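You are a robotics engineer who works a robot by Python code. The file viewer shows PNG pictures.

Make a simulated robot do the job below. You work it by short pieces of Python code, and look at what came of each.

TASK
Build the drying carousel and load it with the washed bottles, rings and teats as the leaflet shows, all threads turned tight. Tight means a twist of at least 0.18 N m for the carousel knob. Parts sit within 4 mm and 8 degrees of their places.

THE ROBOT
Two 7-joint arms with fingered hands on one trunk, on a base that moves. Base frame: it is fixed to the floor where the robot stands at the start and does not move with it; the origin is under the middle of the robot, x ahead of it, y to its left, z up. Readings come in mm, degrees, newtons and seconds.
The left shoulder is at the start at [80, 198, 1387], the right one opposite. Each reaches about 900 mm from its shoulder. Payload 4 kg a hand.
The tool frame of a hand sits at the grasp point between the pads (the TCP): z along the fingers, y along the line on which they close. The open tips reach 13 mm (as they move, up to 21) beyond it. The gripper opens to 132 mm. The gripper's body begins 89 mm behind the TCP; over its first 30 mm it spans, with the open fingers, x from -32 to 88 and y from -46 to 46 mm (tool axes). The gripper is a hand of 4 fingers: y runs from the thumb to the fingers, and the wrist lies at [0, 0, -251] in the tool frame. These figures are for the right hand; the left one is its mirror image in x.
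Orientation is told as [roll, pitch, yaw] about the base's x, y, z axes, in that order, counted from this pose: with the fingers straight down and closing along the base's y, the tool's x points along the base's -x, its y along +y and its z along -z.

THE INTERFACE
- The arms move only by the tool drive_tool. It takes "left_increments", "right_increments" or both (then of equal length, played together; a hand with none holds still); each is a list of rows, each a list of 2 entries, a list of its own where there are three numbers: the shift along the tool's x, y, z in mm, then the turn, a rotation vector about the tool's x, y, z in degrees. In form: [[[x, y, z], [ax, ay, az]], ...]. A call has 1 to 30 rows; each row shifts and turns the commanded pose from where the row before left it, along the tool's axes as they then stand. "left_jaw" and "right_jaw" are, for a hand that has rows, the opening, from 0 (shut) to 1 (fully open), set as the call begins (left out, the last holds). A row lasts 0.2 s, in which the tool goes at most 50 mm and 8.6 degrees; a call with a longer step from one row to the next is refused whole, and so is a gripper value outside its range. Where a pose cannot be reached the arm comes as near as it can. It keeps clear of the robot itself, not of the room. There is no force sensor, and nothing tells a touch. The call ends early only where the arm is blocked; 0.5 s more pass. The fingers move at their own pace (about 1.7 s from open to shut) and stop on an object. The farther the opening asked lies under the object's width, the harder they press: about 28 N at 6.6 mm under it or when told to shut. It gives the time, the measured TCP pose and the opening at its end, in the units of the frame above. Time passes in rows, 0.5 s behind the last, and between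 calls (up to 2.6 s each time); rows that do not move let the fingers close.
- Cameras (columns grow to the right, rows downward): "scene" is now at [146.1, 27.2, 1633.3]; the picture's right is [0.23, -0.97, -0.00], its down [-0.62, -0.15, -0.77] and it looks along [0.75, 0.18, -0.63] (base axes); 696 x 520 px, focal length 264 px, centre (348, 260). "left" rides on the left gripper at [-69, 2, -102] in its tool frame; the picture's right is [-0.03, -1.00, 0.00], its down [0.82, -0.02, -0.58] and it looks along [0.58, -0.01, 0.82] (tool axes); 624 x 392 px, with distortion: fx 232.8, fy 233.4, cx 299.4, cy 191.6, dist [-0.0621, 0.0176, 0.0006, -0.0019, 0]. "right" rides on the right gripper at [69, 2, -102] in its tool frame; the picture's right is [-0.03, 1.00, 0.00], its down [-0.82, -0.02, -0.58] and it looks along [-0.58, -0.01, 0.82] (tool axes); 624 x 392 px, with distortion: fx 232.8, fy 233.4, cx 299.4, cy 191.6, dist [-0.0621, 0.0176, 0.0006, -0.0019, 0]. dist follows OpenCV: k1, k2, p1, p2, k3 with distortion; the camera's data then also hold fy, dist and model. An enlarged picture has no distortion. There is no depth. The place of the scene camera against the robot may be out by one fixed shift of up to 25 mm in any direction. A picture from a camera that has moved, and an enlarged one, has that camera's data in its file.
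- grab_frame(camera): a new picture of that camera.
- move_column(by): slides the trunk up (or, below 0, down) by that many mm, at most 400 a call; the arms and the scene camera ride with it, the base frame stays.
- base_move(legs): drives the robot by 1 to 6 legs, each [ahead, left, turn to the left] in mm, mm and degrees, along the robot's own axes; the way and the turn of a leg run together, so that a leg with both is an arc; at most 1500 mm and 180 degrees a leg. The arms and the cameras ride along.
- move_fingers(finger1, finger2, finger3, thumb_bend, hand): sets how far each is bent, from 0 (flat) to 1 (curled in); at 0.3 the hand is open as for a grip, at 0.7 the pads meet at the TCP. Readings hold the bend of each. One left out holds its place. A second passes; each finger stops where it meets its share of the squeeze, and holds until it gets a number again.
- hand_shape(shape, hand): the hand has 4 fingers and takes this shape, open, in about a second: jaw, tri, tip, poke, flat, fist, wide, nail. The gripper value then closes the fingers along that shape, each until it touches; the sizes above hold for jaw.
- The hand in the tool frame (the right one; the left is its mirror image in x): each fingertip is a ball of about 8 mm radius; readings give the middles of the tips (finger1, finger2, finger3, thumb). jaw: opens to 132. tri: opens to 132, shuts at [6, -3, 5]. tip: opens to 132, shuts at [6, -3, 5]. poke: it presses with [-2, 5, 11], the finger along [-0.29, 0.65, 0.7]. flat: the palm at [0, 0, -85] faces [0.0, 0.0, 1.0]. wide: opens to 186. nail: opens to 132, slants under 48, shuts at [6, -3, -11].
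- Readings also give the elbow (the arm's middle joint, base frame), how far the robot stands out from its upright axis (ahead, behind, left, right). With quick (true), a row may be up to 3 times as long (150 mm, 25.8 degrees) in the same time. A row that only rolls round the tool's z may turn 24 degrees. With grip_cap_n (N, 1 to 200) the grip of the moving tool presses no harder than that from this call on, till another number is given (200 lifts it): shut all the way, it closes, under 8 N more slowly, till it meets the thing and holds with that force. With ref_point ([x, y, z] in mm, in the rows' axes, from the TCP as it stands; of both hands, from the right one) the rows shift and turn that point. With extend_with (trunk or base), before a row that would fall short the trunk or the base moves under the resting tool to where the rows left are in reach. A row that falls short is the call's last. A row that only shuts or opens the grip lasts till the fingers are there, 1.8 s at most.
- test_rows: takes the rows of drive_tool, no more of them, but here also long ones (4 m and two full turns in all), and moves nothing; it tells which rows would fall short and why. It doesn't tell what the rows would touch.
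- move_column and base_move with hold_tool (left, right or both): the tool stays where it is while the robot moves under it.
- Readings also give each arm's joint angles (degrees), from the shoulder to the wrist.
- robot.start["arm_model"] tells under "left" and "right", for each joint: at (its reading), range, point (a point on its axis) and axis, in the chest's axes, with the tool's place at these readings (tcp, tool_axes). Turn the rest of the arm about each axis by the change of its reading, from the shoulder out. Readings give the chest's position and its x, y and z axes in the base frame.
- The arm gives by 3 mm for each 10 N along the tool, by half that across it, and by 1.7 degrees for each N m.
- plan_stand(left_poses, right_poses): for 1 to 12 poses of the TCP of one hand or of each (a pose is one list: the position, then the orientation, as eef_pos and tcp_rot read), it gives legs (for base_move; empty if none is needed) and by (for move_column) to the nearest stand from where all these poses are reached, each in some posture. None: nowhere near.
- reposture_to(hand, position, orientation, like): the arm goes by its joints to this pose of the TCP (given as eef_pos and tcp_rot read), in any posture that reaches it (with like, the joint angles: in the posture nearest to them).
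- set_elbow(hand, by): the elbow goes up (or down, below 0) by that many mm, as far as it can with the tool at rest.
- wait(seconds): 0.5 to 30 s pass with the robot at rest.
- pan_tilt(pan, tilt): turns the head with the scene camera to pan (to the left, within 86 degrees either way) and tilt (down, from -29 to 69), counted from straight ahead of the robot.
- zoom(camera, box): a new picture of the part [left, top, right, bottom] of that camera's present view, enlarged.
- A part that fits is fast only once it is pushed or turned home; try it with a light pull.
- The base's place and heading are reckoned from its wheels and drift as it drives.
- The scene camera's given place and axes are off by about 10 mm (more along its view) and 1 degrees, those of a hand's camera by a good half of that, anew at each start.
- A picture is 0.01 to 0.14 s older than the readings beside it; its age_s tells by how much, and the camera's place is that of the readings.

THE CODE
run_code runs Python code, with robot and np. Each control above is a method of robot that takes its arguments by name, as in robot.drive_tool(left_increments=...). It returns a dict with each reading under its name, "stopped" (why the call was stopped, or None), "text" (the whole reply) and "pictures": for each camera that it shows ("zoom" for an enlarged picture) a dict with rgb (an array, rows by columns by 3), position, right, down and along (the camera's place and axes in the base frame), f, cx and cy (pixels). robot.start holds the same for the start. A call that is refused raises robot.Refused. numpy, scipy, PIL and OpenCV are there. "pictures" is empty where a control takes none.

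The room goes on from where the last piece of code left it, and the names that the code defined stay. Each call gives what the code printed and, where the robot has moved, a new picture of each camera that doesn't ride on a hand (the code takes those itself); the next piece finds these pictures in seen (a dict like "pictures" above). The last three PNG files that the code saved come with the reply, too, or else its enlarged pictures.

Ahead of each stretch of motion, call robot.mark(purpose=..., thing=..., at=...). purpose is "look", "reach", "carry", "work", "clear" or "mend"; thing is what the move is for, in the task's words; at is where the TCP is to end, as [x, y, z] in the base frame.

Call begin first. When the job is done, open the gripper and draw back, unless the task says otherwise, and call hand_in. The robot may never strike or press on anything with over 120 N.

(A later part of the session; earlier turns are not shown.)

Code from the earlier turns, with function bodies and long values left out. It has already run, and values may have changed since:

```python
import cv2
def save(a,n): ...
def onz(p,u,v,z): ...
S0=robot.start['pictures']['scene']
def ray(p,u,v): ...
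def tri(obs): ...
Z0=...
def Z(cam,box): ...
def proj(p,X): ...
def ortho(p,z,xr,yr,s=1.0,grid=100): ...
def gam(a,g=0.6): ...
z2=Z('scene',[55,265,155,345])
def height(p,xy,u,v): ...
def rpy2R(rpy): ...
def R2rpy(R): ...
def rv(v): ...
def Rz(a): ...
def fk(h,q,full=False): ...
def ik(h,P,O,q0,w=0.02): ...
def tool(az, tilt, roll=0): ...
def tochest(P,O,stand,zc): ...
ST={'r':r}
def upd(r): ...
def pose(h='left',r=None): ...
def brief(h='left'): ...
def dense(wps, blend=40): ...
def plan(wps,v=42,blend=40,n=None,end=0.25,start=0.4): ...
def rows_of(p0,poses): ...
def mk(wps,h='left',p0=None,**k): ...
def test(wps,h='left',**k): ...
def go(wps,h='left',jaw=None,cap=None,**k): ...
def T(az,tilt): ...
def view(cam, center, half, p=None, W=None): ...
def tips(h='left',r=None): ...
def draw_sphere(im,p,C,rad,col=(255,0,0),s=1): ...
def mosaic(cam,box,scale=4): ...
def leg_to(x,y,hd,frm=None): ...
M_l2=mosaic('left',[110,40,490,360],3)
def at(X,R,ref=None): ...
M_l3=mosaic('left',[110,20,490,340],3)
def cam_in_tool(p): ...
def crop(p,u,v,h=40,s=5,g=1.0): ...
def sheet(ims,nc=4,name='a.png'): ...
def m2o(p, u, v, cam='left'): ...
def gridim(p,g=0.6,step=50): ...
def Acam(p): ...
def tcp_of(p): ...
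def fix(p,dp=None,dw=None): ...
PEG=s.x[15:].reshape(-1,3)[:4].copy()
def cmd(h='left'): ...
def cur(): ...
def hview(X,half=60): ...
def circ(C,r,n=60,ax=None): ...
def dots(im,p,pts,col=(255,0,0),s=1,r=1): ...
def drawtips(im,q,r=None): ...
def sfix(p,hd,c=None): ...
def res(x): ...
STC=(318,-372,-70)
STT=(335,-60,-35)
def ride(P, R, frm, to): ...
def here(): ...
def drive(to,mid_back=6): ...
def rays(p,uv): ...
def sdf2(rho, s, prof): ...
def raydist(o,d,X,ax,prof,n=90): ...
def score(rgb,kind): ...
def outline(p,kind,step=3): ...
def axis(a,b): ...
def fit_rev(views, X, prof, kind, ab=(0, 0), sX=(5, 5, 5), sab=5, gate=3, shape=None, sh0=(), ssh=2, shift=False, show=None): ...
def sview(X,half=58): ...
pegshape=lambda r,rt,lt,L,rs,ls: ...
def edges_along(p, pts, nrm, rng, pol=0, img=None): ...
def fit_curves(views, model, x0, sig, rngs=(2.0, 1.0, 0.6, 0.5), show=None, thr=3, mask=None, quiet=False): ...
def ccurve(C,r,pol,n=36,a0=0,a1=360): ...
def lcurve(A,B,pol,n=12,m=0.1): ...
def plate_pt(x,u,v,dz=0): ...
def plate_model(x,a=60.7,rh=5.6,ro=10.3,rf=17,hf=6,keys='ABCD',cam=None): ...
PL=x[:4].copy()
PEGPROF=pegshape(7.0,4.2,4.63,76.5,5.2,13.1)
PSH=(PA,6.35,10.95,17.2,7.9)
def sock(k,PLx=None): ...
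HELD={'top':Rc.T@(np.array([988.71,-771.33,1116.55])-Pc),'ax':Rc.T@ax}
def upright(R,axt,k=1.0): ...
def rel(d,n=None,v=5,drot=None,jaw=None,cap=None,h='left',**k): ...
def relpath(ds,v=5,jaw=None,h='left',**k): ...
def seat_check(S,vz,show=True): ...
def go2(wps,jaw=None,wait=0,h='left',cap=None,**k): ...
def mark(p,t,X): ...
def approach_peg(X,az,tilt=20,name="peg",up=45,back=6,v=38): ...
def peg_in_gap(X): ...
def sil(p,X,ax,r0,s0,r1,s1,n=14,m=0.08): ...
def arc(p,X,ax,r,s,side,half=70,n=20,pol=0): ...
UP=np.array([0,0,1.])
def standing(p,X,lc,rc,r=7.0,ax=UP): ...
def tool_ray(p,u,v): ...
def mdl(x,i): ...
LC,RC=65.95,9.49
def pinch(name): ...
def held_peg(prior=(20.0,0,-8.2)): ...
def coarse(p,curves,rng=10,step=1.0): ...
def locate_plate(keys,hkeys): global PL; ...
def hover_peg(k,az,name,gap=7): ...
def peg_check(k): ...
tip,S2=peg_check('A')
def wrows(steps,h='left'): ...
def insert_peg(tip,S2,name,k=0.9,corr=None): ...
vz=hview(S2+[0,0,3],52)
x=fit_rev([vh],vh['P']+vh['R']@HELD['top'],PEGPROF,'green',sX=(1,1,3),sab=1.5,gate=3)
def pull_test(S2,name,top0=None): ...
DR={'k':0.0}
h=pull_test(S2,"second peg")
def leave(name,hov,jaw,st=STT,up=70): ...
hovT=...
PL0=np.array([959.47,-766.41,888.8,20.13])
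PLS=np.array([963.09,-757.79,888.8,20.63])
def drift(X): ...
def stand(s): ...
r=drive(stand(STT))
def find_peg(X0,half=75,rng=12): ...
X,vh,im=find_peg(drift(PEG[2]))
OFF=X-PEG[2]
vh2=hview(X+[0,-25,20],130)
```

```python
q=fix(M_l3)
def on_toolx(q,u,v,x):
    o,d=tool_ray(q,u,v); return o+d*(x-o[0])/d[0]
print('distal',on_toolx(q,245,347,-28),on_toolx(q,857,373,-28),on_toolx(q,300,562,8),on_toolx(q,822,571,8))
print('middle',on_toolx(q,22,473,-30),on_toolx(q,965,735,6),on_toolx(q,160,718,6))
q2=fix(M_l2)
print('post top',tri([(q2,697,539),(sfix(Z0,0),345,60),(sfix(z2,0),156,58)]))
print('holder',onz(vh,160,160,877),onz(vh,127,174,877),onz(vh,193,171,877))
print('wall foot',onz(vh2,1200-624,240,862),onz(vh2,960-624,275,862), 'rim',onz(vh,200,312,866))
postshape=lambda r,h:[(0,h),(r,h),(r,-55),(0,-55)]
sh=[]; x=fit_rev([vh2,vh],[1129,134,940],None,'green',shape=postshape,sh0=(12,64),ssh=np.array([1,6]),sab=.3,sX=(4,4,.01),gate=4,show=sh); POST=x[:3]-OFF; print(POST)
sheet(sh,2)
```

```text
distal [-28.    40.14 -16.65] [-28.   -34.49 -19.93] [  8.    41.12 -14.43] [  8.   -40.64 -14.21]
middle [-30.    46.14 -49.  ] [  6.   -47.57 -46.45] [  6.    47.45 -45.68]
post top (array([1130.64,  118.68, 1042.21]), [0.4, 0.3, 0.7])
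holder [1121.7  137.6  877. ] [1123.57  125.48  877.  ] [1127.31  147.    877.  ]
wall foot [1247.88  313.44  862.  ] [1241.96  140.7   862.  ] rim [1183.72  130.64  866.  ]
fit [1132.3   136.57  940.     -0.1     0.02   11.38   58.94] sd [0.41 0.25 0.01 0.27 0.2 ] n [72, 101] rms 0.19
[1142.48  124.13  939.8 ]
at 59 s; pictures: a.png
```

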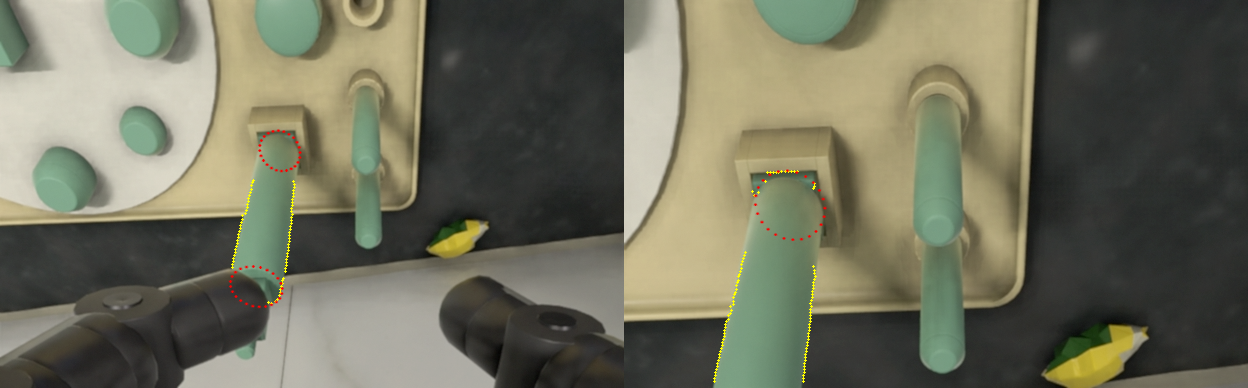

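```python
def hand_pts(wn,wf):
    # spheres (centre in tool frame, radius); wn,wf = openings of the near and far pair
    out=[]
    for x,wd in ((-18,wn),(18,wf)):
        y=wd/2+8; k=(y-28.3)
        ch=[((y,5),8),((41+k*0.74,-14),12),((47.5+k*0.36,-46),14),((33,-90),15)]
        for sg in (1,-1):
            for (a,ra),(b,rb) in zip(ch[:-1],ch[1:]):
                for t in np.linspace(0,1,5): out.append([x,sg*(a[0]+t*(b[0]-a[0])),a[1]+t*(b[1]-a[1]),ra+t*(rb-ra)])
    for x in (-15,15):
        for y in (-28,0,28):
            for z in (-105,-125): out.append([x,y,z,20])
    for y in (-12,12): out+=[[-69,y,-102,19],[-48,y,-108,19]]
    return np.array(out)
def clear_cyl(P,R,hp,xy,r,z0,z1):
    Q=P+hp[:,:3]@R.T; dr=np.linalg.norm(Q[:,:2]-np.array(xy[:2]),axis=1)-r; dz=np.maximum(np.maximum(Q[:,2]-z1,z0-Q[:,2]),0)
    return (np.where(dr>0,np.hypot(dr,dz),np.where(dz>0,dz,dr))-hp[:,3]).min()
def clear_wall(P,R,hp,off=(0,0)):
    Q=P+hp[:,:3]@R.T; return ((1240+0.07*(Q[:,1]-140)-Q[:,0])-hp[:,3]).min()
hp=hand_pts(36,36); po=POST+OFF
for i,azs in ((2,(0,-10,-15,-20,-30)),(3,(-50,-55,-60,-65,-70,-80))):
    for tilt in (20,30):
        for az in azs:
            P,R=at(PEG[i]+OFF-[0,0,13],T(az,tilt),[17.3,0,5])
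            print(i,tilt,az,'post',round(min(clear_cyl(P+[0,0,dz],R,hp,po,11.5,860,1045) for dz in (0,30,60)),1),'wall',round(clear_wall(P,R,hp),1))
```

```text
2 20 0 post -2.0 wall 112.0
2 20 -10 post 4.5 wall 111.1
2 20 -15 post 7.9 wall 108.7
2 20 -20 post 11.4 wall 105.2
2 20 -30 post 17.7 wall 98.5
2 30 0 post 0.6 wall 112.0
2 30 -10 post 7.4 wall 111.1
2 30 -15 post 10.6 wall 108.9
2 30 -20 post 13.5 wall 106.7
2 30 -30 post 18.4 wall 101.2
3 20 -50 post 0.7 wall 44.8
3 20 -55 post 4.0 wall 41.3
3 20 -60 post 7.4 wall 37.7
3 20 -65 post 10.9 wall 34.3
3 20 -70 post 14.2 wall 31.2
3 20 -80 post 19.9 wall 25.8
3 30 -50 post 3.4 wall 47.0
3 30 -55 post 6.8 wall 44.1
3 30 -60 post 10.1 wall 41.4
3 30 -65 post 13.1 wall 38.3
3 30 -70 post 15.7 wall 34.5
3 30 -80 post 20.2 wall 27.7
at 59 s; pictures: none, as the robot has not moved
```

```python
def peg_in_gap(X):
    vh=hview(X-[0,0,30],100); sh=[]
    d,sc=coarse(vh,standing(vh,X,LC,RC),4,0.5)
    x=fit_curves([vh],lambda x,i:standing(vh,x,LC,RC),X+d,[2,2,1.5],rngs=(1.8,1.2,.8,.5),thr=1.5,show=sh)
    t=vh['R'].T@(x[:3]-vh['P']); a=vh['R'].T@UP; t5=t+a*(5-t[2])/a[2]
    print('top in tool',t,'axis at tip depth',t5,'cmd-meas',cmd()-vh['P']); drawtips(sh[0],vh); save(cv2.resize(sh[0],None,fx=1.5,fy=1.5,interpolation=cv2.INTER_CUBIC),'a.png')
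    return x[:3],t5,vh
def approach_peg(X,az,tilt=20,name="peg",up=100,back=10,v=34):
    w=at(X+[0,0,-14],T(az,tilt),[17.5,0,5]); mark("reach",name,w[0])
    P,R=cur(); c=cmd(); u=Rz(az)@[1,0,0]
    r=go2([(w[0]-back*u+[0,0,up],w[1]),w],p0=(c,R),v=v,end=0.12)
    return peg_in_gap(X)
X,t5,vh=approach_peg(X,-22,name="third peg")
```

```text
rows 9 err [ 1.88  0.35 -1.01] [-0.01  0.22  0.07]
t 61.7 pos [1106.0, 196.0, 924.2] rot [0.1, 19.8, 158.1] w 35.7 q [51.7, 34.6, 8.0, 55.7, 162.0, 99.7, 20.0] elb [728.2, 137.0, 1155.1] base [331.7, -53.8, -34.2] chestz 1391.3
curves [1123.93  188.16  940.5 ] sd [0.19 0.1  0.18] n 124 med 0.6
top in tool [23.94  1.48 -8.62] axis at tip depth [19.06  1.47  5.  ] cmd-meas [-2.21 -0.91  0.76]
at 62 s; pictures: scene, a.png
```

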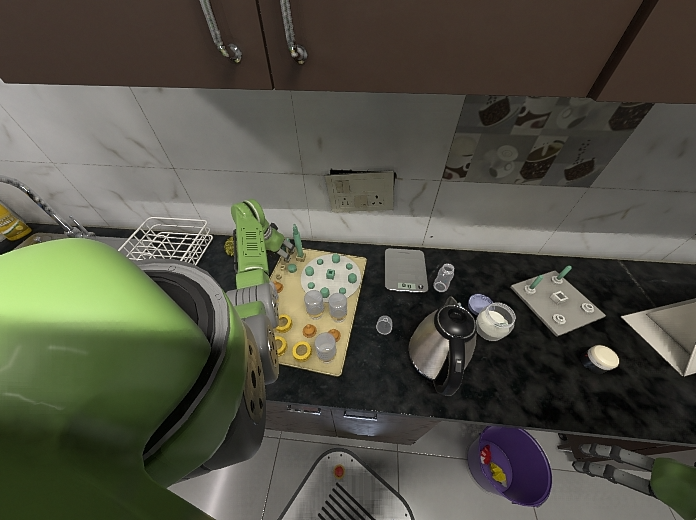

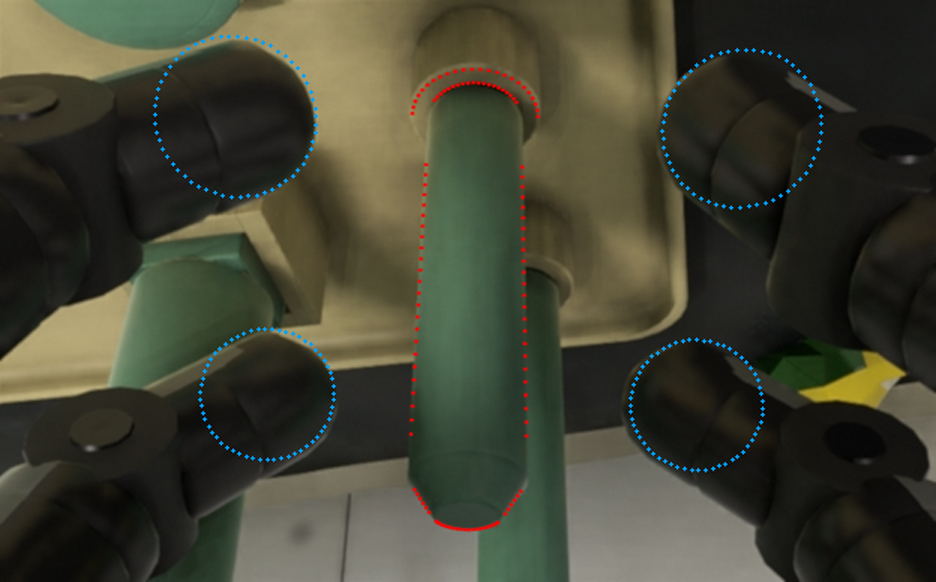

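```python
pinch("third peg")
P,R=cur()
hovC=at([990,-775,1118],T(-60,20)); wT=ride(drift(hovC[0]),hovC[1],here(),stand(STC)); print(wT[0])
mark("carry","third peg",drift(hovC[0]))
r=go2([(P+[0,0,50],R),(P+[-22,8,185],R),wT],v=42,start=0.2); print(r['left_fingertips'])
im=held_peg(); save(im,'b.png')
def locate_plate(keys,rng=12):
    global PL,PLS
    vs=sview(PL[:3]); sh=[]
    d,sc=coarse(vs,plate_model(PLS,*PSH,keys=keys,cam=vs['position']),rng); print('coarse',d,sc)
    xs=fit_curves([vs],lambda x,i:plate_model(x,*PSH,keys=keys,cam=vs['position']),PLS+[*d,0],[3,3,.05,1.5],rngs=(1.5,1,.6),show=sh)
    PLS=xs+[2.1,0.3,0,0.5]; PL=PLS+[1.2,-1.2,0,0]
    print('PLS',PLS); return sh[0]
if abs(HELD['top'][0]-20)<3.5 and ST['r']['left_elbow'][2]>1170:
    r=drive(stand(STC)); save(locate_plate('CD'),'a.png')
```

```text
[[-18.4, 25.9, 4.6], [17.8, 12.1, 6.0], [17.8, -11.7, 5.5], [-18.2, -26.1, 5.2]] [0.59, 0.67, 0.67, 0.59]
[1095.48   20.07 1116.54]
rows 12 err [-0.38 -0.87 -0.14] [ 0.09 -0.04 -0.17]
t 65.6 pos [1095.1, 19.2, 1116.4] rot [-0.1, 20.0, 155.1] w 36.5 q [33.0, 29.5, 30.6, 68.3, 133.4, 141.3, 15.4] elb [754.8, 59.3, 1192.3] base [331.6, -53.8, -34.2] chestz 1390.7
[[-18.4, 25.9, 4.6], [17.8, 12.1, 6.0], [17.8, -11.7, 5.5], [-18.2, -26.1, 5.2]]
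fit [1112.16   11.23 1132.61   -0.17    0.63] sd [0.87 0.4  0.46 0.55 0.28] n [210] rms 0.08
{'top': array([21.47,  0.01, -8.66]), 'ax': array([ 0.33, -0.01, -0.94]), 'tip': array([-4.16,  0.92, 63.41])}
[[98.6, -124.4, -17.65], [137.6, -78.1, -17.65]] took 3.200000000000003
t 68.8 pos [973.9, -767.2, 1115.8] rot [-0.1, 20.0, 118.8] w 36.5 q [33.1, 29.4, 30.6, 68.3, 133.4, 141.4, 15.3] elb [724.6, -530.4, 1195.3] base [313.7, -373.7, -70.3] chestz 1390.3
coarse [3. 2. 0.] 5.874354763292339
curves [ 966.02 -755.15  888.8    21.1 ] sd [0.16 0.2  0.05 0.14] n 152 med 0.48
PLS [ 968.12 -754.85  888.8    21.6 ]
at 69 s; pictures: scene, b.png, a.png
```

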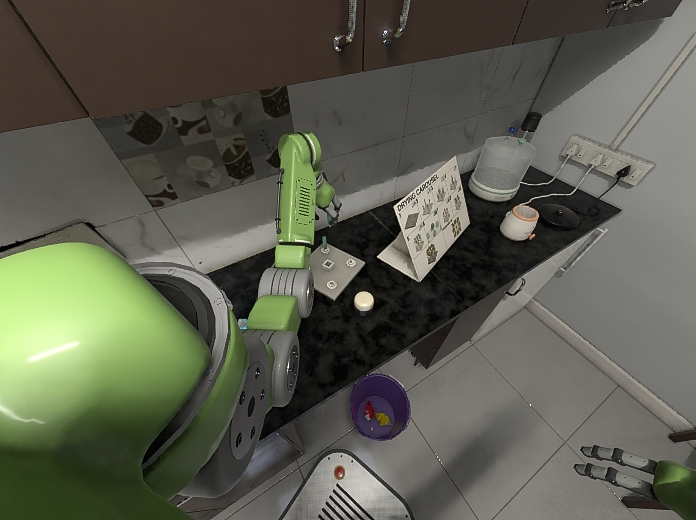

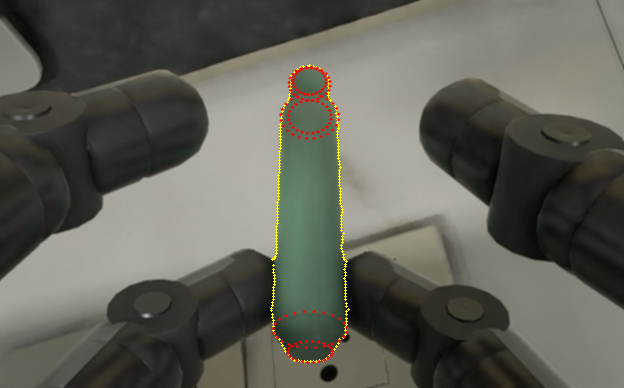

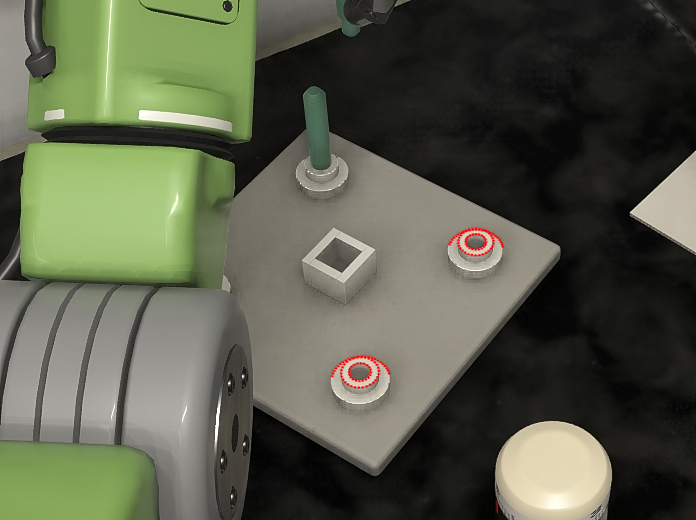

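```python
def hover_peg(k,az,name,gap=6):
    Rp=upright(T(az,20),HELD['ax']); w=at(sock(k)+[0,0,gap],Rp,HELD['tip']); mark("carry",name,w[0])
    return go2([(w[0]+[0,0,85],Rp),w],v=34,end=0.08)
hover_peg('C',-60,"third peg"); tip,S2=peg_check('C'); print('cmd-meas',cmd()-cur()[0])
```

```text
rows 9 err [0.51 0.09 0.65] [-0.12 -0.05 -0.16]
t 71.1 pos [927.3, -819.5, 956.6] rot [-0.7, 19.7, 119.6] w 36.5 q [24.5, 26.3, 13.0, 68.9, 149.9, 107.7, 41.8] elb [669.9, -533.2, 1134.1] base [313.8, -373.5, -70.3] chestz 1391.0
fit [ 935.97 -835.21  971.77   -0.19    0.31] sd [0.28 0.42 0.52 0.19 0.19] n [188, 140] rms 0.15
curves [ 935.51 -833.85  889.61] sd [0.23 0.33 0.5 ] n 103 med 0.69
socket moved [0.23 0.85 0.81] tip-socket [ 0.7  -1.78  5.66] tilt [-0.19  0.31] tip in tool [-4.22  0.73 63.7 ]
cmd-meas [-0.02  0.52 -0.93]
at 71 s; pictures: scene, a.png
```

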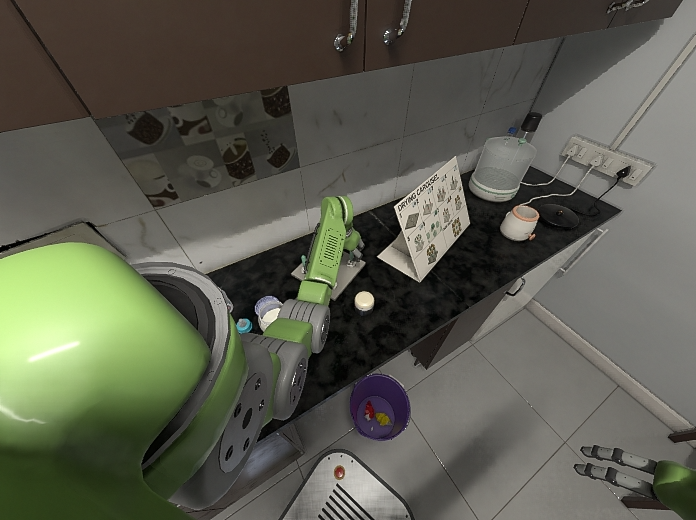

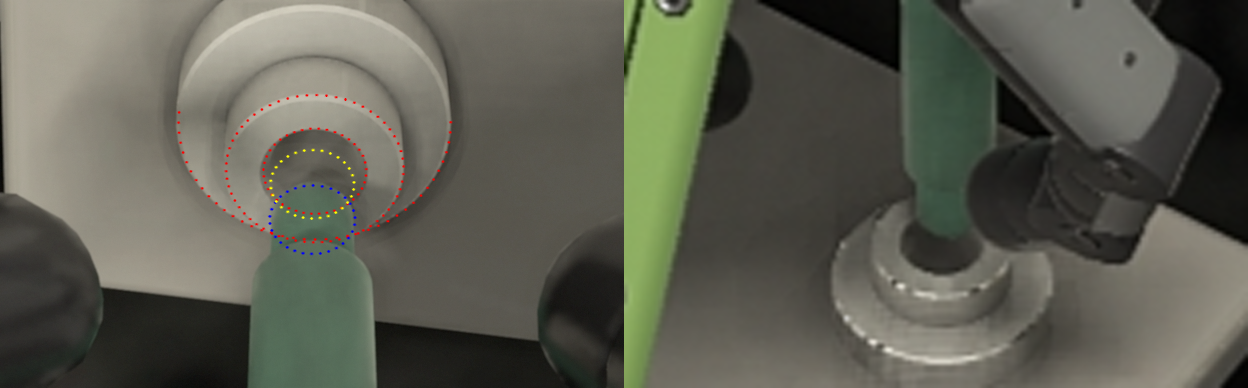

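```python
def insert_peg(tip,S2,name,k=0.9,extra=6.5):
    d=(S2-tip); g=-d[2]; e=cmd()-cur()[0]; d=d*k-e*(0.5 if np.linalg.norm(e[:2])<1.5 else 0.8)
    tot=g+10.5+extra+e[2]*.5
    steps=[[d[0],d[1],-min(2,g/3)],[0,0,-min(2.5,g/2)]]; left=tot+steps[0][2]+steps[1][2]
    steps+=[[0,0,-left*f] for f in (.17,.23,.27,.21,.12)]
    mark("work",name,pose()[0]+[d[0],d[1],-g-10.5])
    r=upd(robot.drive_tool(left_increments=wrows(steps))); brief(); e=cmd()-cur()[0]; print(r['left_fingertips'],'cmd-meas',e)
    vz=hview(S2+[0,0,3],52); vh=hview(S2+[0,0,28],108)
    x=fit_rev([vh],vh['P']+vh['R']@HELD['top'],PEGPROF,'green',sX=(1,1,3),sab=1.5,gate=3); print('top in tool',vh['R'].T@(x[:3]-vh['P']),'top over socket',x[2]-S2[2])
    S3,im=seat_check(S2,vz); sheet([im,vh['rgb']],2); return x[2]-S2[2],e
h,e=insert_peg(tip,S2,"third peg")
if h<67 and e[2]<-2.5:
    h=pull_test(S2,"third peg")
    if h<67:
        hovT=(np.array([1100,180,1112.]),T(-45,20)); leave("third peg",hovT,0.25)
```

```text
t 72.9 pos [925.6, -818.6, 938.3] rot [-0.8, 20.2, 119.7] w 36.5 q [24.5, 26.0, 11.3, 68.1, 151.9, 103.4, 43.7] elb [666.6, -528.8, 1129.8] base [313.8, -373.5, -70.3] chestz 1391.0
[[-18.4, 25.9, 4.6], [18.3, 11.3, 5.6], [17.3, -11.8, 6.0], [-18.2, -26.1, 5.2]] cmd-meas [ 0.23  1.02 -4.62]
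fit [ 935.   -834.94  955.07   -0.14    0.05] sd [0.43 0.68 0.41 0.48 0.74] n [184] rms 0.13
top in tool [ 21.69  -0.41 -10.05] top over socket 65.46472437217449
curves [ 935.78 -836.08  889.41] sd [0.22 0.33 0.43] n 74 med 0.98
fit [ 934.27 -833.69  955.59   -0.21    0.17] sd [0.42 0.67 0.42 0.46 0.69] n [185] rms 0.12
pull: cmd-meas [0.21 1.04 2.54] top over socket 65.98482890618504
curves [ 935.25 -835.2   889.5 ] sd [0.22 0.32 0.43] n 72 med 0.94
rows 12 err [-0.93  0.09  0.5 ] [ 0.11 -0.08  0.5 ]
t 77.2 pos [1075.9, -619.7, 1112.5] rot [-0.1, 19.9, 98.7] w 33.8 q [54.3, 38.6, 28.4, 53.3, 143.1, 142.8, -23.0] elb [789.3, -457.6, 1228.7] base [313.8, -373.5, -70.3] chestz 1391.8
at 77 s; pictures: scene, a.png, b.png
```

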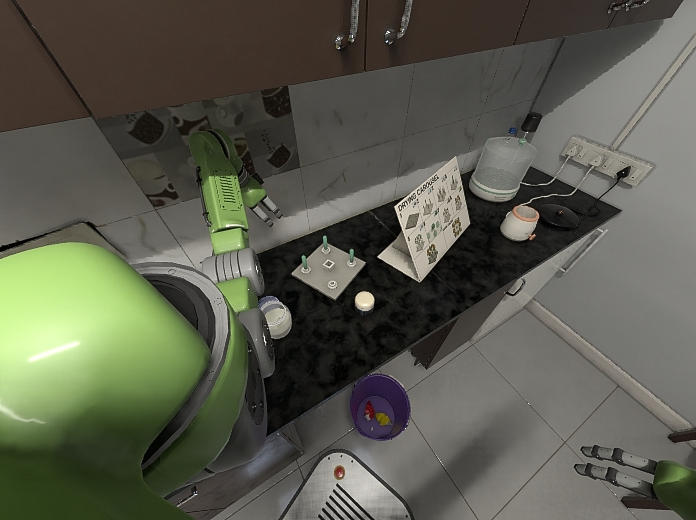

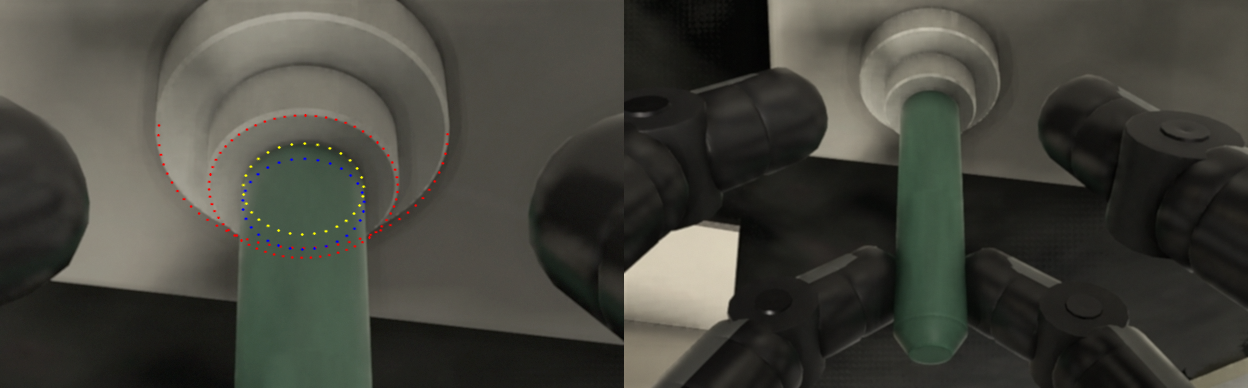

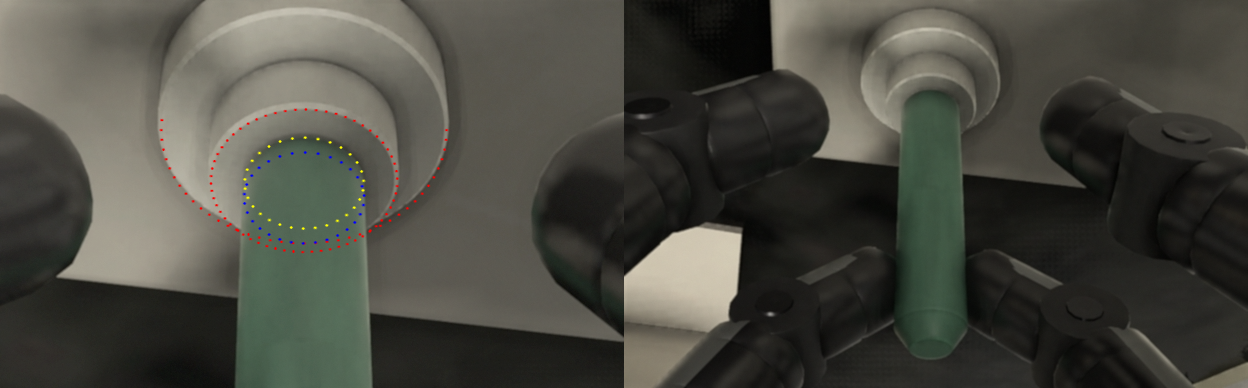

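```python
def ikcheck(P,O,st,zc=1390,q0=None):
    Pc,Oc=tochest(P,O,st,zc); q,e=ik('left',Pc,Oc,np.array(q0 if q0 is not None else ST['r']['left_joint angles'])); _,_,pts=fk('left',q,True)
    el=Rz(st[2])@pts[3]+[st[0],st[1],zc]; return q.round(0),round(e,1),el.round(0)
P4,R4=at(PEG[3]-[0,0,14],T(-68,20),[17.5,0,5])
for st in ((335,-60,-35),(350,60,-40),(355,60,-50),(360,120,-45),(360,120,-55),(355,20,-55)):
    for zc in (1390,1320): print(st,zc,*ikcheck(P4,R4,st,zc))
```

```text
(335, -60, -35) 1390 [ 52.  62. -12.  38. 164. 100. -26.] 49.7 [ 800.  144. 1233.]
(335, -60, -35) 1320 [ 53.  69. -12.  34. 164. 106. -29.] 26.6 [ 814.  155. 1201.]
(350, 60, -40) 1390 [ 49.  56. -12.  47. 164. 104. -20.] 20.4 [ 816.  206. 1203.]
(350, 60, -40) 1320 [ 50.  53.   7.  36. 163. 112. -23.] 0.0 [ 829.  213. 1165.]
(355, 60, -50) 1390 [ 63.  55. -12.  49. 164. 107. -25.] 11.4 [ 827.  190. 1195.]
(355, 60, -50) 1320 [ 64.  47.  11.  41. 160. 118. -29.] 0.0 [ 833.  194. 1149.]
(360, 120, -45) 1390 [ 51.  52. -12.  53. 164. 107. -17.] 8.2 [ 822.  231. 1183.]
(360, 120, -45) 1320 [ 51.  43.  14.  45. 160. 118. -21.] 0.0 [ 827.  234. 1135.]
(360, 120, -55) 1390 [ 65.  51. -12.  55. 164. 109. -22.] 3.1 [ 828.  214. 1178.]
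(360, 120, -55) 1320 [ 65.  40.  16.  47. 158. 121. -26.] 0.0 [ 831.  215. 1128.]
(355, 20, -55) 1390 [ 73.  57. -12.  45. 164. 107. -31.] 15.5 [ 833.  160. 1207.]
(355, 20, -55) 1320 [ 74.  52.   8.  36. 161. 116. -34.] 0.0 [ 841.  166. 1165.]
at 77 s; pictures: none, as the robot has not moved
```

```python
po=POST+OFF
for tilt,az in ((10,-68),(15,-66),(20,-64)):
    P4,R4=at(PEG[3]-[0,0,14],T(az,tilt),[17.5,0,5])
    print('tilt',tilt,az,'post',round(min(clear_cyl(P4+OFF+[0,0,dz],R4,hand_pts(34,34),po,11.5,860,1045) for dz in (0,30,60)),1))
    for st in ((365,120,-55),(370,160,-55),(365,100,-62),(368,140,-62)):
        print('  ',st,*ikcheck(P4,R4,st,1388))
```

```text
tilt 10 -68 post 10.0
   (365, 120, -55) [ 61.  44.   9.  40. 154. 110. -19.] 0.0 [ 842.  197. 1195.]
   (370, 160, -55) [ 57.  41.  11.  43. 153. 111. -16.] 0.0 [ 841.  218. 1186.]
   (365, 100, -62) [ 72.  45.   8.  39. 154. 110. -24.] 0.0 [ 846.  173. 1198.]
   (368, 140, -62) [ 68.  41.  11.  43. 153. 112. -21.] 0.0 [ 843.  194. 1187.]
tilt 15 -66 post 10.3
   (365, 120, -55) [ 63.  41.  10.  43. 159. 109. -18.] 0.0 [ 833.  205. 1184.]
   (370, 160, -55) [ 59.  38.  12.  46. 158. 110. -15.] 0.0 [ 830.  226. 1175.]
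   (365, 100, -62) [ 74.  43.   9.  41. 159. 109. -23.] 0.0 [ 837.  181. 1189.]
   (368, 140, -62) [ 70.  39.  11.  45. 158. 111. -20.] 0.0 [ 833.  202. 1178.]
tilt 20 -64 post 10.5
   (365, 120, -55) [ 65.  41.   3.  51. 164. 109. -18.] 0.0 [ 822.  212. 1168.]
   (370, 160, -55) [ 61.  35.  12.  49. 164. 108. -14.] 0.0 [ 819.  234. 1164.]
   (365, 100, -62) [ 76.  44.   1.  50. 164. 110. -23.] 0.0 [ 828.  188. 1173.]
   (368, 140, -62) [ 72.  36.  12.  47. 164. 109. -19.] 0.0 [ 823.  209. 1168.]
at 77 s; pictures: none, as the robot has not moved
```

```python
def undrift(X):
    a=PLS[3]-PL0[3]; return Rz(-a)@(np.array(X,float)-[PLS[0],PLS[1],0])+[PL0[0],PL0[1],0]
def sweep(to,mid_back=6,w=40,P=None,R=None,frm=None):
    h=frm or here(); mid=((h[0]+to[0])/2-mid_back,(h[1]+to[1])/2,(h[2]+to[2])/2)
    if P is None: P,R=pose()
    hp=hand_pts(w,w); out=[]; a=PLS[3]-PL0[3]
    for A,B in ((h,mid),(mid,to)):
        lg=leg_to(*B,frm=A)
        for t in (0.25,.5,.75,1):
            th=np.radians(lg[2]*t)+1e-9; V=np.array([[np.sin(th),-(1-np.cos(th))],[1-np.cos(th),np.sin(th)]])/th; d=Rz(A[2])[:2,:2]@(V@np.array(lg[:2])*t)
            s=(A[0]+d[0],A[1]+d[1],A[2]+lg[2]*t); Pq,Rq=ride(P,R,s,h); Pq=undrift(Pq); Rq=Rz(-a)@Rq; c=undrift([s[0],s[1],0])
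            Q=Pq+hp[:,:3]@Rq.T; wall=(1243+0.07*(Q[:,1]-140)-Q[:,0]-hp[:,3]).min()
            out.append((int(Pq[0]),int(Pq[1]),'wall',int(wall),'cab',int(664+0.07*c[1]-c[0]-275)))
    return out
ST4=(348,110,-54)
for o in sweep(stand(ST4),15,34): print(o)
P4,R4=at(PEG[3]-[0,0,14],T(-68,12),[17.5,0,5]); print(ikcheck(P4,R4,ST4,1388),ikcheck(P4,R4,(338,105,-53),1388))
```

```text
(1084, -544, 'wall', 51, 'cab', 48)
(1094, -455, 'wall', 48, 'cab', 51)
(1100, -364, 'wall', 48, 'cab', 56)
(1104, -274, 'wall', 51, 'cab', 63)
(1120, -184, 'wall', 42, 'cab', 56)
(1133, -94, 'wall', 36, 'cab', 51)
(1142, -3, 'wall', 34, 'cab', 48)
(1148, 87, 'wall', 35, 'cab', 48)
(array([ 61.,  52.,   3.,  33., 160., 103., -18.]), np.float64(0.0), array([ 843.,  199., 1220.])) (array([ 60.,  61.,  -4.,  26., 163.,  96., -16.]), np.float64(0.1), array([ 848.,  199., 1247.]))
at 77 s; pictures: none, as the robot has not moved
```

```python
ST4=(353,112,-54)
mark("reach","fourth peg",drift([1150,90,1112])); r=drive(stand(ST4),17)
S=sfix(robot.grab_frame(camera='scene')['pictures']['scene'],here()[2])
ML=fix(mosaic('left',[150,0,470,200],3)); im=ML['rgb'].copy()
dots(im,ML,circ(drift(PEG[3]),4.2,12)); dots(im,ML,circ(drift([*POST[:2],1040]),4.2,12))
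save(im,'a.png'); print(drift(PEG[3]))
```

```text
[[-221.5, 94.7, 8.88], [-185.7, 156.3, 8.88]] took 3.799999999999997
t 81.0 pos [1135.4, 114.0, 1112.2] rot [-0.1, 20.2, 115.9] w 33.8 q [54.4, 38.7, 28.2, 53.2, 143.6, 142.6, -23.3] elb [810.6, 181.1, 1229.9] base [330.1, 115.5, -52.9] chestz 1391.0
[1156.61  185.4   940.3 ]
at 81 s; pictures: scene, a.png
```

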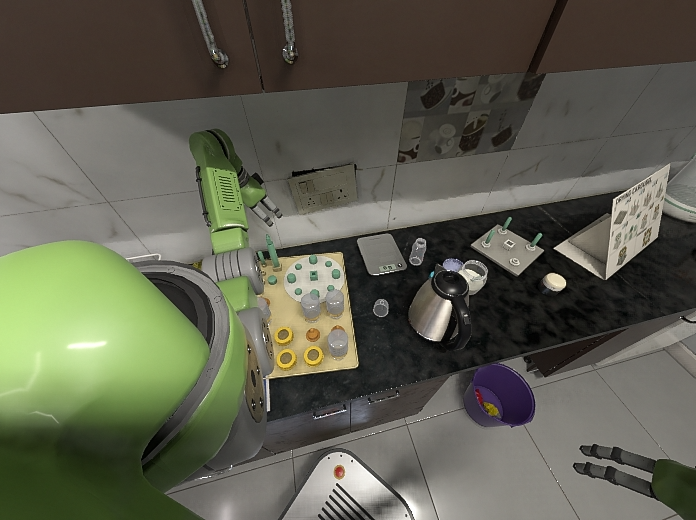

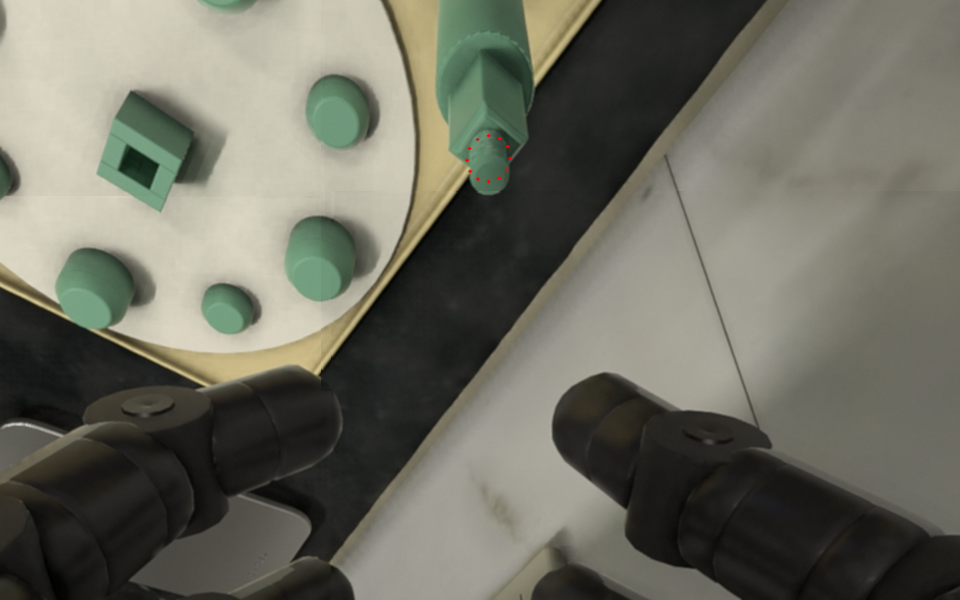

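```python
X=drift(PEG[3]); R4=T(-67,13); u=Rz(-67)@[1,0,0]
wg=at(X+[0,0,-14],R4,[17.5,0,5]); w1=(wg[0]-14*u+[0,0,150],R4); w2=(wg[0]-12*u+[0,0,50],R4)
rows=mk([w1,w2,wg],p0=(cmd(),pose()[1]),v=34); t=robot.test_rows(left_increments=rows); print(t['text'])
if 'every row is in reach' in t:
    mark("reach","fourth peg",wg[0]); go2([w1,w2],v=34,end=0.12)
    X,vh,im=find_peg(X,85,8); print(X-drift(PEG[3])); v2=hview(X+[0,-20,0],150)
    dots(v2['rgb'],v2,circ(X-PEG[3]+[*POST[:2],900],11.5,20)); sheet([im,v2['rgb']],2)
```

```text
every row is in reach
left fingertips at the last pose, as now bent (base frame): [[1120.0, 208.0, 919.0], [1135.0, 176.0, 927.0], [1180.0, 195.0, 927.0], [1166.0, 227.0, 919.0]]
rows 9 err [0.98 0.22 0.16] [-0.08  0.18  0.16]
t 83.3 pos [1145.8, 213.4, 977.4] rot [0.2, 13.0, 113.2] w 33.8 q [61.6, 47.1, 9.8, 41.4, 153.7, 116.6, -23.2] elb [818.2, 217.9, 1216.5] base [330.1, 115.2, -53.0] chestz 1390.8
coarse [ 4.6 -3.8  0. ] 4.609246135733919
curves [1161.42  181.22  940.03] sd [0.13 0.25 0.34] n 127 med 0.76
[ 4.81 -4.19 -0.27]
at 83 s; pictures: scene, a.png
```

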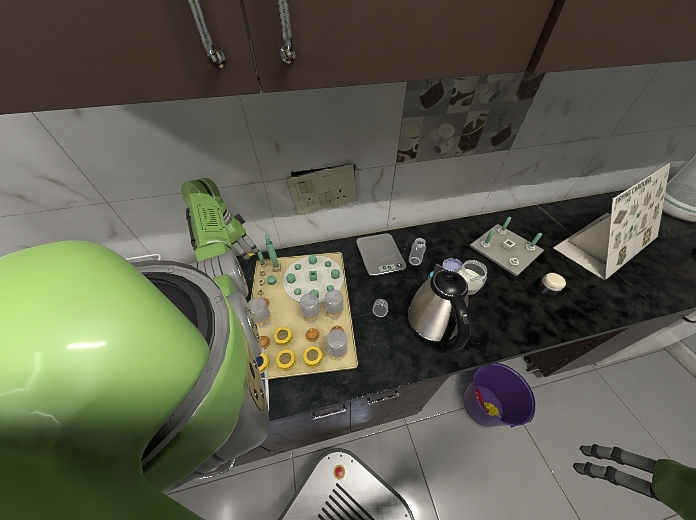

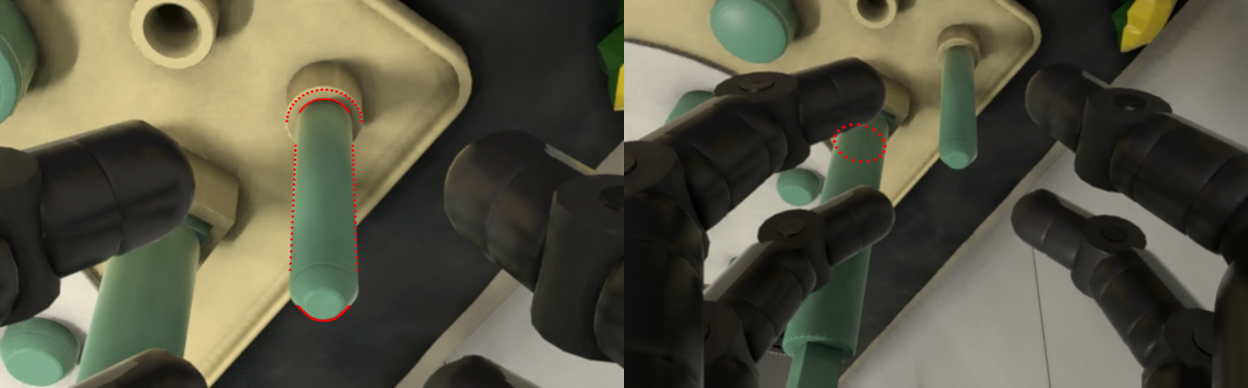

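```python
X4=X.copy()
X,t5,vh=approach_peg(X,-67,13,name="fourth peg",up=22,back=2,v=18)
```

```text
rows 6 err [ 1.38 -2.35  0.54] [ 0.28 -0.41 -0.29]
t 85.2 pos [1155.7, 195.6, 927.5] rot [-0.5, 12.9, 112.6] w 33.8 q [60.0, 53.8, 0.4, 33.5, 161.2, 100.9, -16.8] elb [828.1, 213.3, 1220.9] base [330.1, 115.2, -53.0] chestz 1390.8
curves [1161.56  181.    940.84] sd [0.09 0.18 0.2 ] n 127 med 0.49
top in tool [19.48  0.16 -9.  ] axis at tip depth [16.28  0.24  5.  ] cmd-meas [-0.69  1.04 -0.96]
at 85 s; pictures: scene, a.png
```

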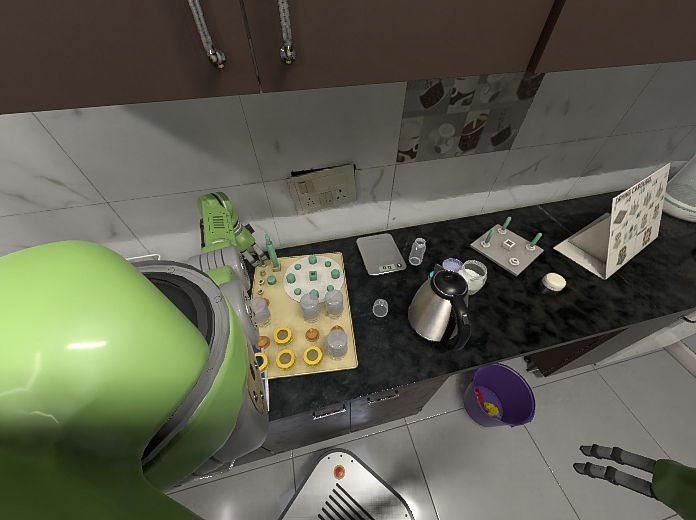

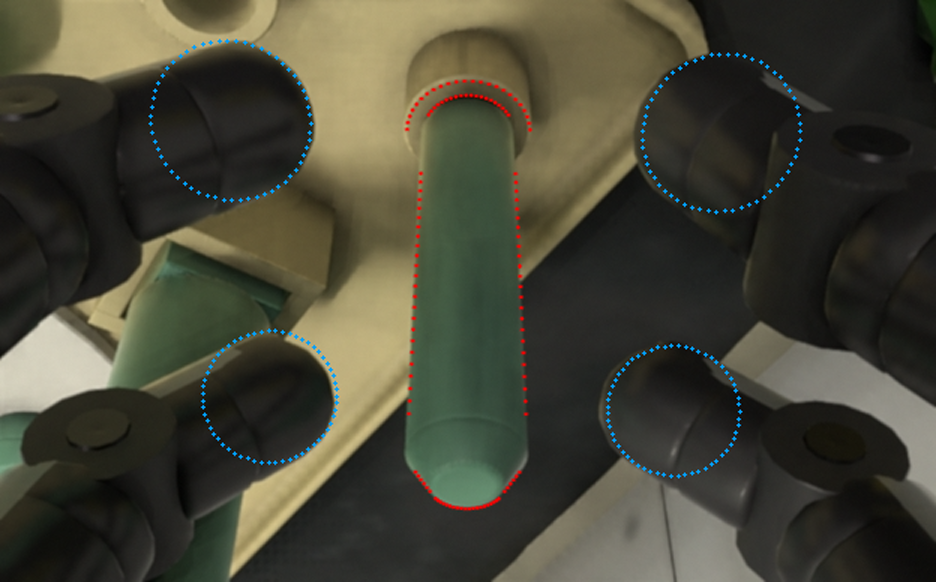

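```python
pinch("fourth peg")
P,R=cur()
hovC=at([975,-755,1122],T(-60,13)); wT=ride(drift(hovC[0]),hovC[1],here(),stand(STC)); print(wT[0])
mark("carry","fourth peg",drift(hovC[0]))
wps=[(P+[0,0,50],R),(P+[-45,22,195],R),wT]
t=robot.test_rows(left_increments=mk(wps,p0=(cmd(),pose()[1]),v=42,start=.2)); print(t['text'])
if 'every row is in reach' in t:
    r=go2(wps,v=42,start=0.2); print(r['left_fingertips'])
    im=held_peg((18,0,-9)); save(im,'b.png')
    print(sweep(stand(STC),12,34))
```

```text
[[-17.8, 25.3, 5.1], [18.2, 11.4, 6.1], [18.3, -11.0, 6.3], [-17.7, -25.3, 5.3]] [0.6, 0.68, 0.68, 0.6]
[1056.72  -46.25 1122.82]
every row is in reach
left fingertips at the last pose, as now bent (base frame): [[1029.0, -53.0, 1115.0], [1064.0, -67.0, 1122.0], [1079.0, -52.0, 1122.0], [1064.0, -17.0, 1114.0]]
rows 14 err [2.08 1.15 0.78] [-0.14 -0.   -0.06]
t 90.1 pos [1058.8, -45.1, 1123.6] rot [0.1, 13.1, 135.5] w 34.4 q [32.4, 25.3, 41.9, 58.3, 124.4, 149.7, 7.0] elb [766.3, 89.0, 1222.8] base [330.1, 115.2, -53.0] chestz 1405.9
[[-17.8, 25.3, 5.1], [18.2, 5.4, 4.5], [17.6, -6.2, 3.6], [-17.7, -25.3, 5.3]]
Traceback (most recent call last):
  File "code45", line 6, in held_peg
    x=fit_rev([vh],P+R@np.array(prior),PEGPROF,'green',sX=(1.5,1.5,1.5),sab=2.5,gate=4,show=sh)
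  File "code34", line 55, in fit_rev
    s=least_squares(f2,x,diff_step=None,x_scale=1.0,jac=lambda x:np.stack([(f2(x+e*0.03)-f2(x-e*0.03))/0.06 for e in np.eye(len(x))],1),max_nfev=12); x=s.x
  File "code34", line 54, in f2
    v=f(x); v[:n]=np.sign(v[:n])*np.sqrt(2*(np.sqrt(1+v[:n]**2)-1)); return v
  File "code34", line 51, in <lambda>
    f=lambda x: np.r_[np.concatenate([dist(x,i,d)/0.25 for i,(d,_) in enumerate(sel) if len(d)]),3*(x-x0)/sig]
                      ~~~~~~~~~~~~~~^^^^^^^^^^^^^^^^^^^^^^^^^^^^^^^^^^^^^^^^^^^^^^^^^^^^^^^^^^^^
ValueError: need at least one array to concatenate
at 90 s; pictures: scene, 347_zoom.png
```

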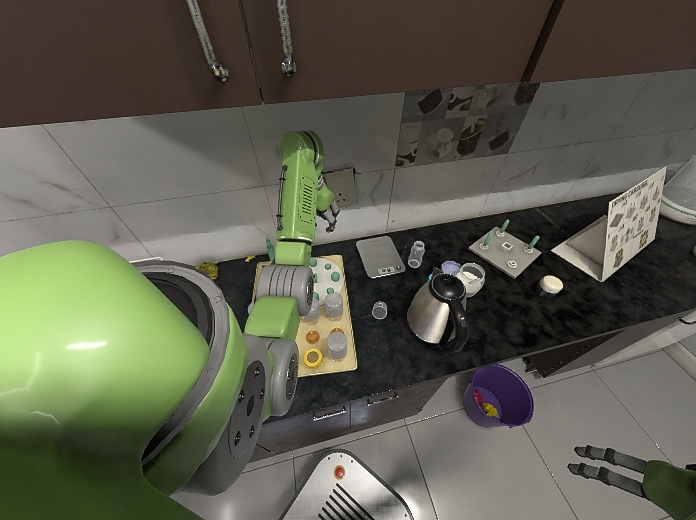

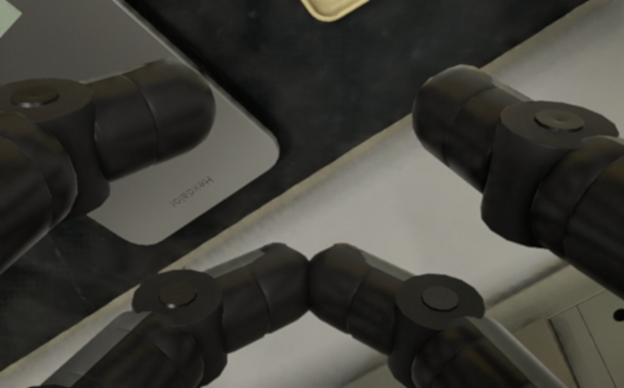

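```python
Ms=mosaic('scene',[150,225,420,390],4); save(Ms['rgb'],'a.png')
Lr=robot.grab_frame(camera='left')['pictures']['left']; Rr=robot.grab_frame(camera='right')['pictures']['right']
sheet([Lr['rgb'],Rr['rgb']],2,'b.png')
```

```text
at 90 s; pictures: a.png, b.png
```

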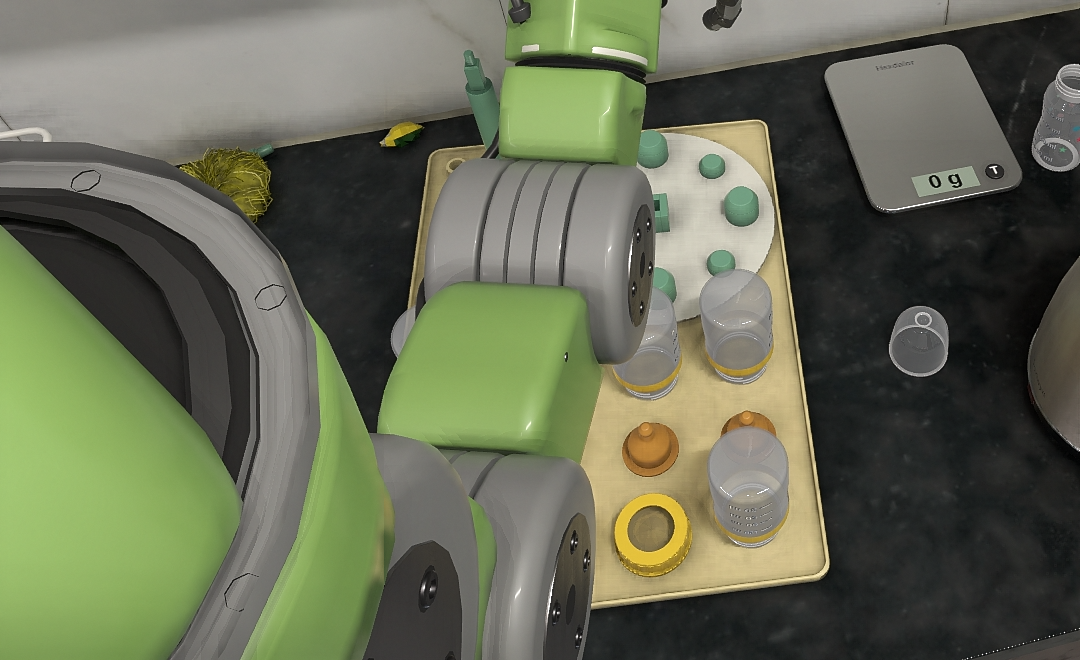

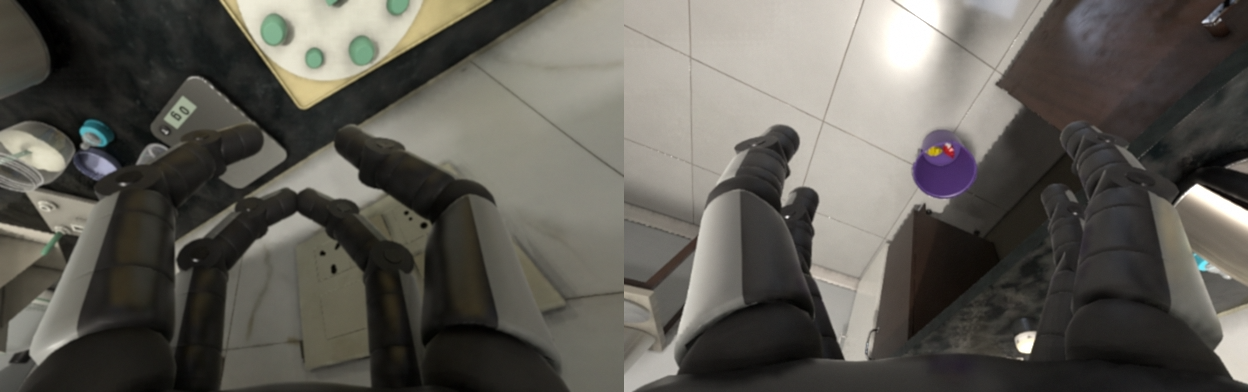

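```python
zp=sfix(view('scene',(208,268),40),here()[2]); save(gam(zp['rgb'],.75),'a.png')
q=sfix(Ms,here()[2]); print('end',onz(q,268,149,869),'scrubber',onz(q,228,190,880),'toy',onz(q,402,135,868),'wall',onz(q,330,138,862),onz(q,200,160,862))
print('old scrubber',onz(sfix(Z0,0),137,122,880), drift(onz(sfix(Z0,0),137,122,880)),'old toy',drift(onz(sfix(Z0,0),272,128,868)))
Ma=sfix(Z0,0); 
```

```text
end [1244.99  359.34  869.  ] scrubber [1191.29  389.94  880.  ] toy [1225.56  232.57  868.  ] wall [1248.98  302.97  862.  ] [1257.12  425.69  862.  ]
old scrubber [1191.75  381.66  880.  ] [1170.95  398.79  880.  ] old toy [1216.77  232.93  868.  ]
at 90 s; pictures: a.png
```

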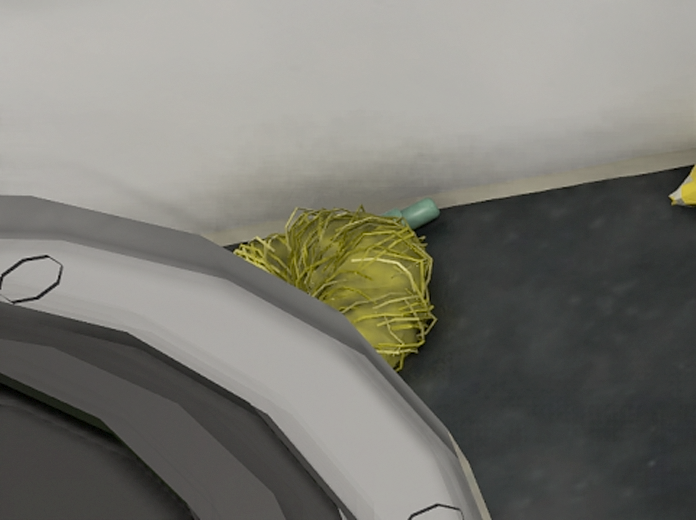

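```python
q0=sfix(S0,0); Xb=onz(q0,291,275,864); print('baby bottle',drift(Xb),height(q0,Xb,287,248))
print('rack corner',drift(onz(q0,275,270,900)),drift(onz(q0,310,213,960)),drift(onz(q0,270,259,960)))
def TT(az,tilt): return tool(az,tilt,0)
wl=(np.array([1180,392,1005.]),TT(-3,37))
wps=[(np.array([1090,140,1122.]),tool(0,22,-125)),(np.array([1125,320,1095.]),tool(0,32,-45)),wl]
rows=mk(wps,p0=(cmd(),pose()[1]),v=46,blend=120); print(len(rows),max(np.linalg.norm(x[1]) for x in rows)); print(robot.test_rows(left_increments=rows[:30])['text'])
print(ikcheck(*wl,here(),1400,[70,30,20,60,160,70,-110]))
for zc in (1390,1300,1250,1200):
    print(zc,ikcheck(*at([1238,395,871],TT(-3,36),[-18,0,5]),here(),zc,[70,30,20,60,160,70,-110]))
```

```text
baby bottle [868.47 465.55 864.  ] (np.float64(1009.4482248304241), np.float64(5.0919799716126315))
rack corner [845.98 522.9  900.  ] [1233.55  507.87  960.  ] [843.94 532.15 960.  ]
22 8.235451657316677
left hand would fall short: row 20, 21 (row 20: joint 3, 5 at its end (1 is at the shoulder); short by 20.0 mm and 7.0 degrees; another posture of the arm reaches the last pose; with extend_with the robot looks for a place from which the rows are in reach)
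left fingertips at the last pose, as now bent (base frame): [[1197.0, 417.0, 1011.0], [1167.0, 399.0, 990.0], [1166.0, 387.0, 990.0], [1195.0, 367.0, 1011.0]]
(array([  76.,   45.,  -12.,   76.,  164.,   91., -141.]), np.float64(26.2), array([ 755.,  263., 1159.]))
1390 (array([  70.,   51.,  -12.,   42.,  164.,   55., -120.]), np.float64(70.1), array([ 787.,  248., 1177.]))
1300 (array([  72.,   51.,  -12.,   58.,  164.,   77., -133.]), np.float64(45.5), array([ 784.,  260., 1087.]))
1250 (array([  74.,   53.,  -12.,   63.,  164.,   85., -137.]), np.float64(31.6), array([ 788.,  268., 1045.]))
1200 (array([  75.,   56.,  -12.,   66.,  164.,   92., -141.]), np.float64(18.1), array([ 794.,  277., 1008.]))
at 90 s; pictures: scene
```

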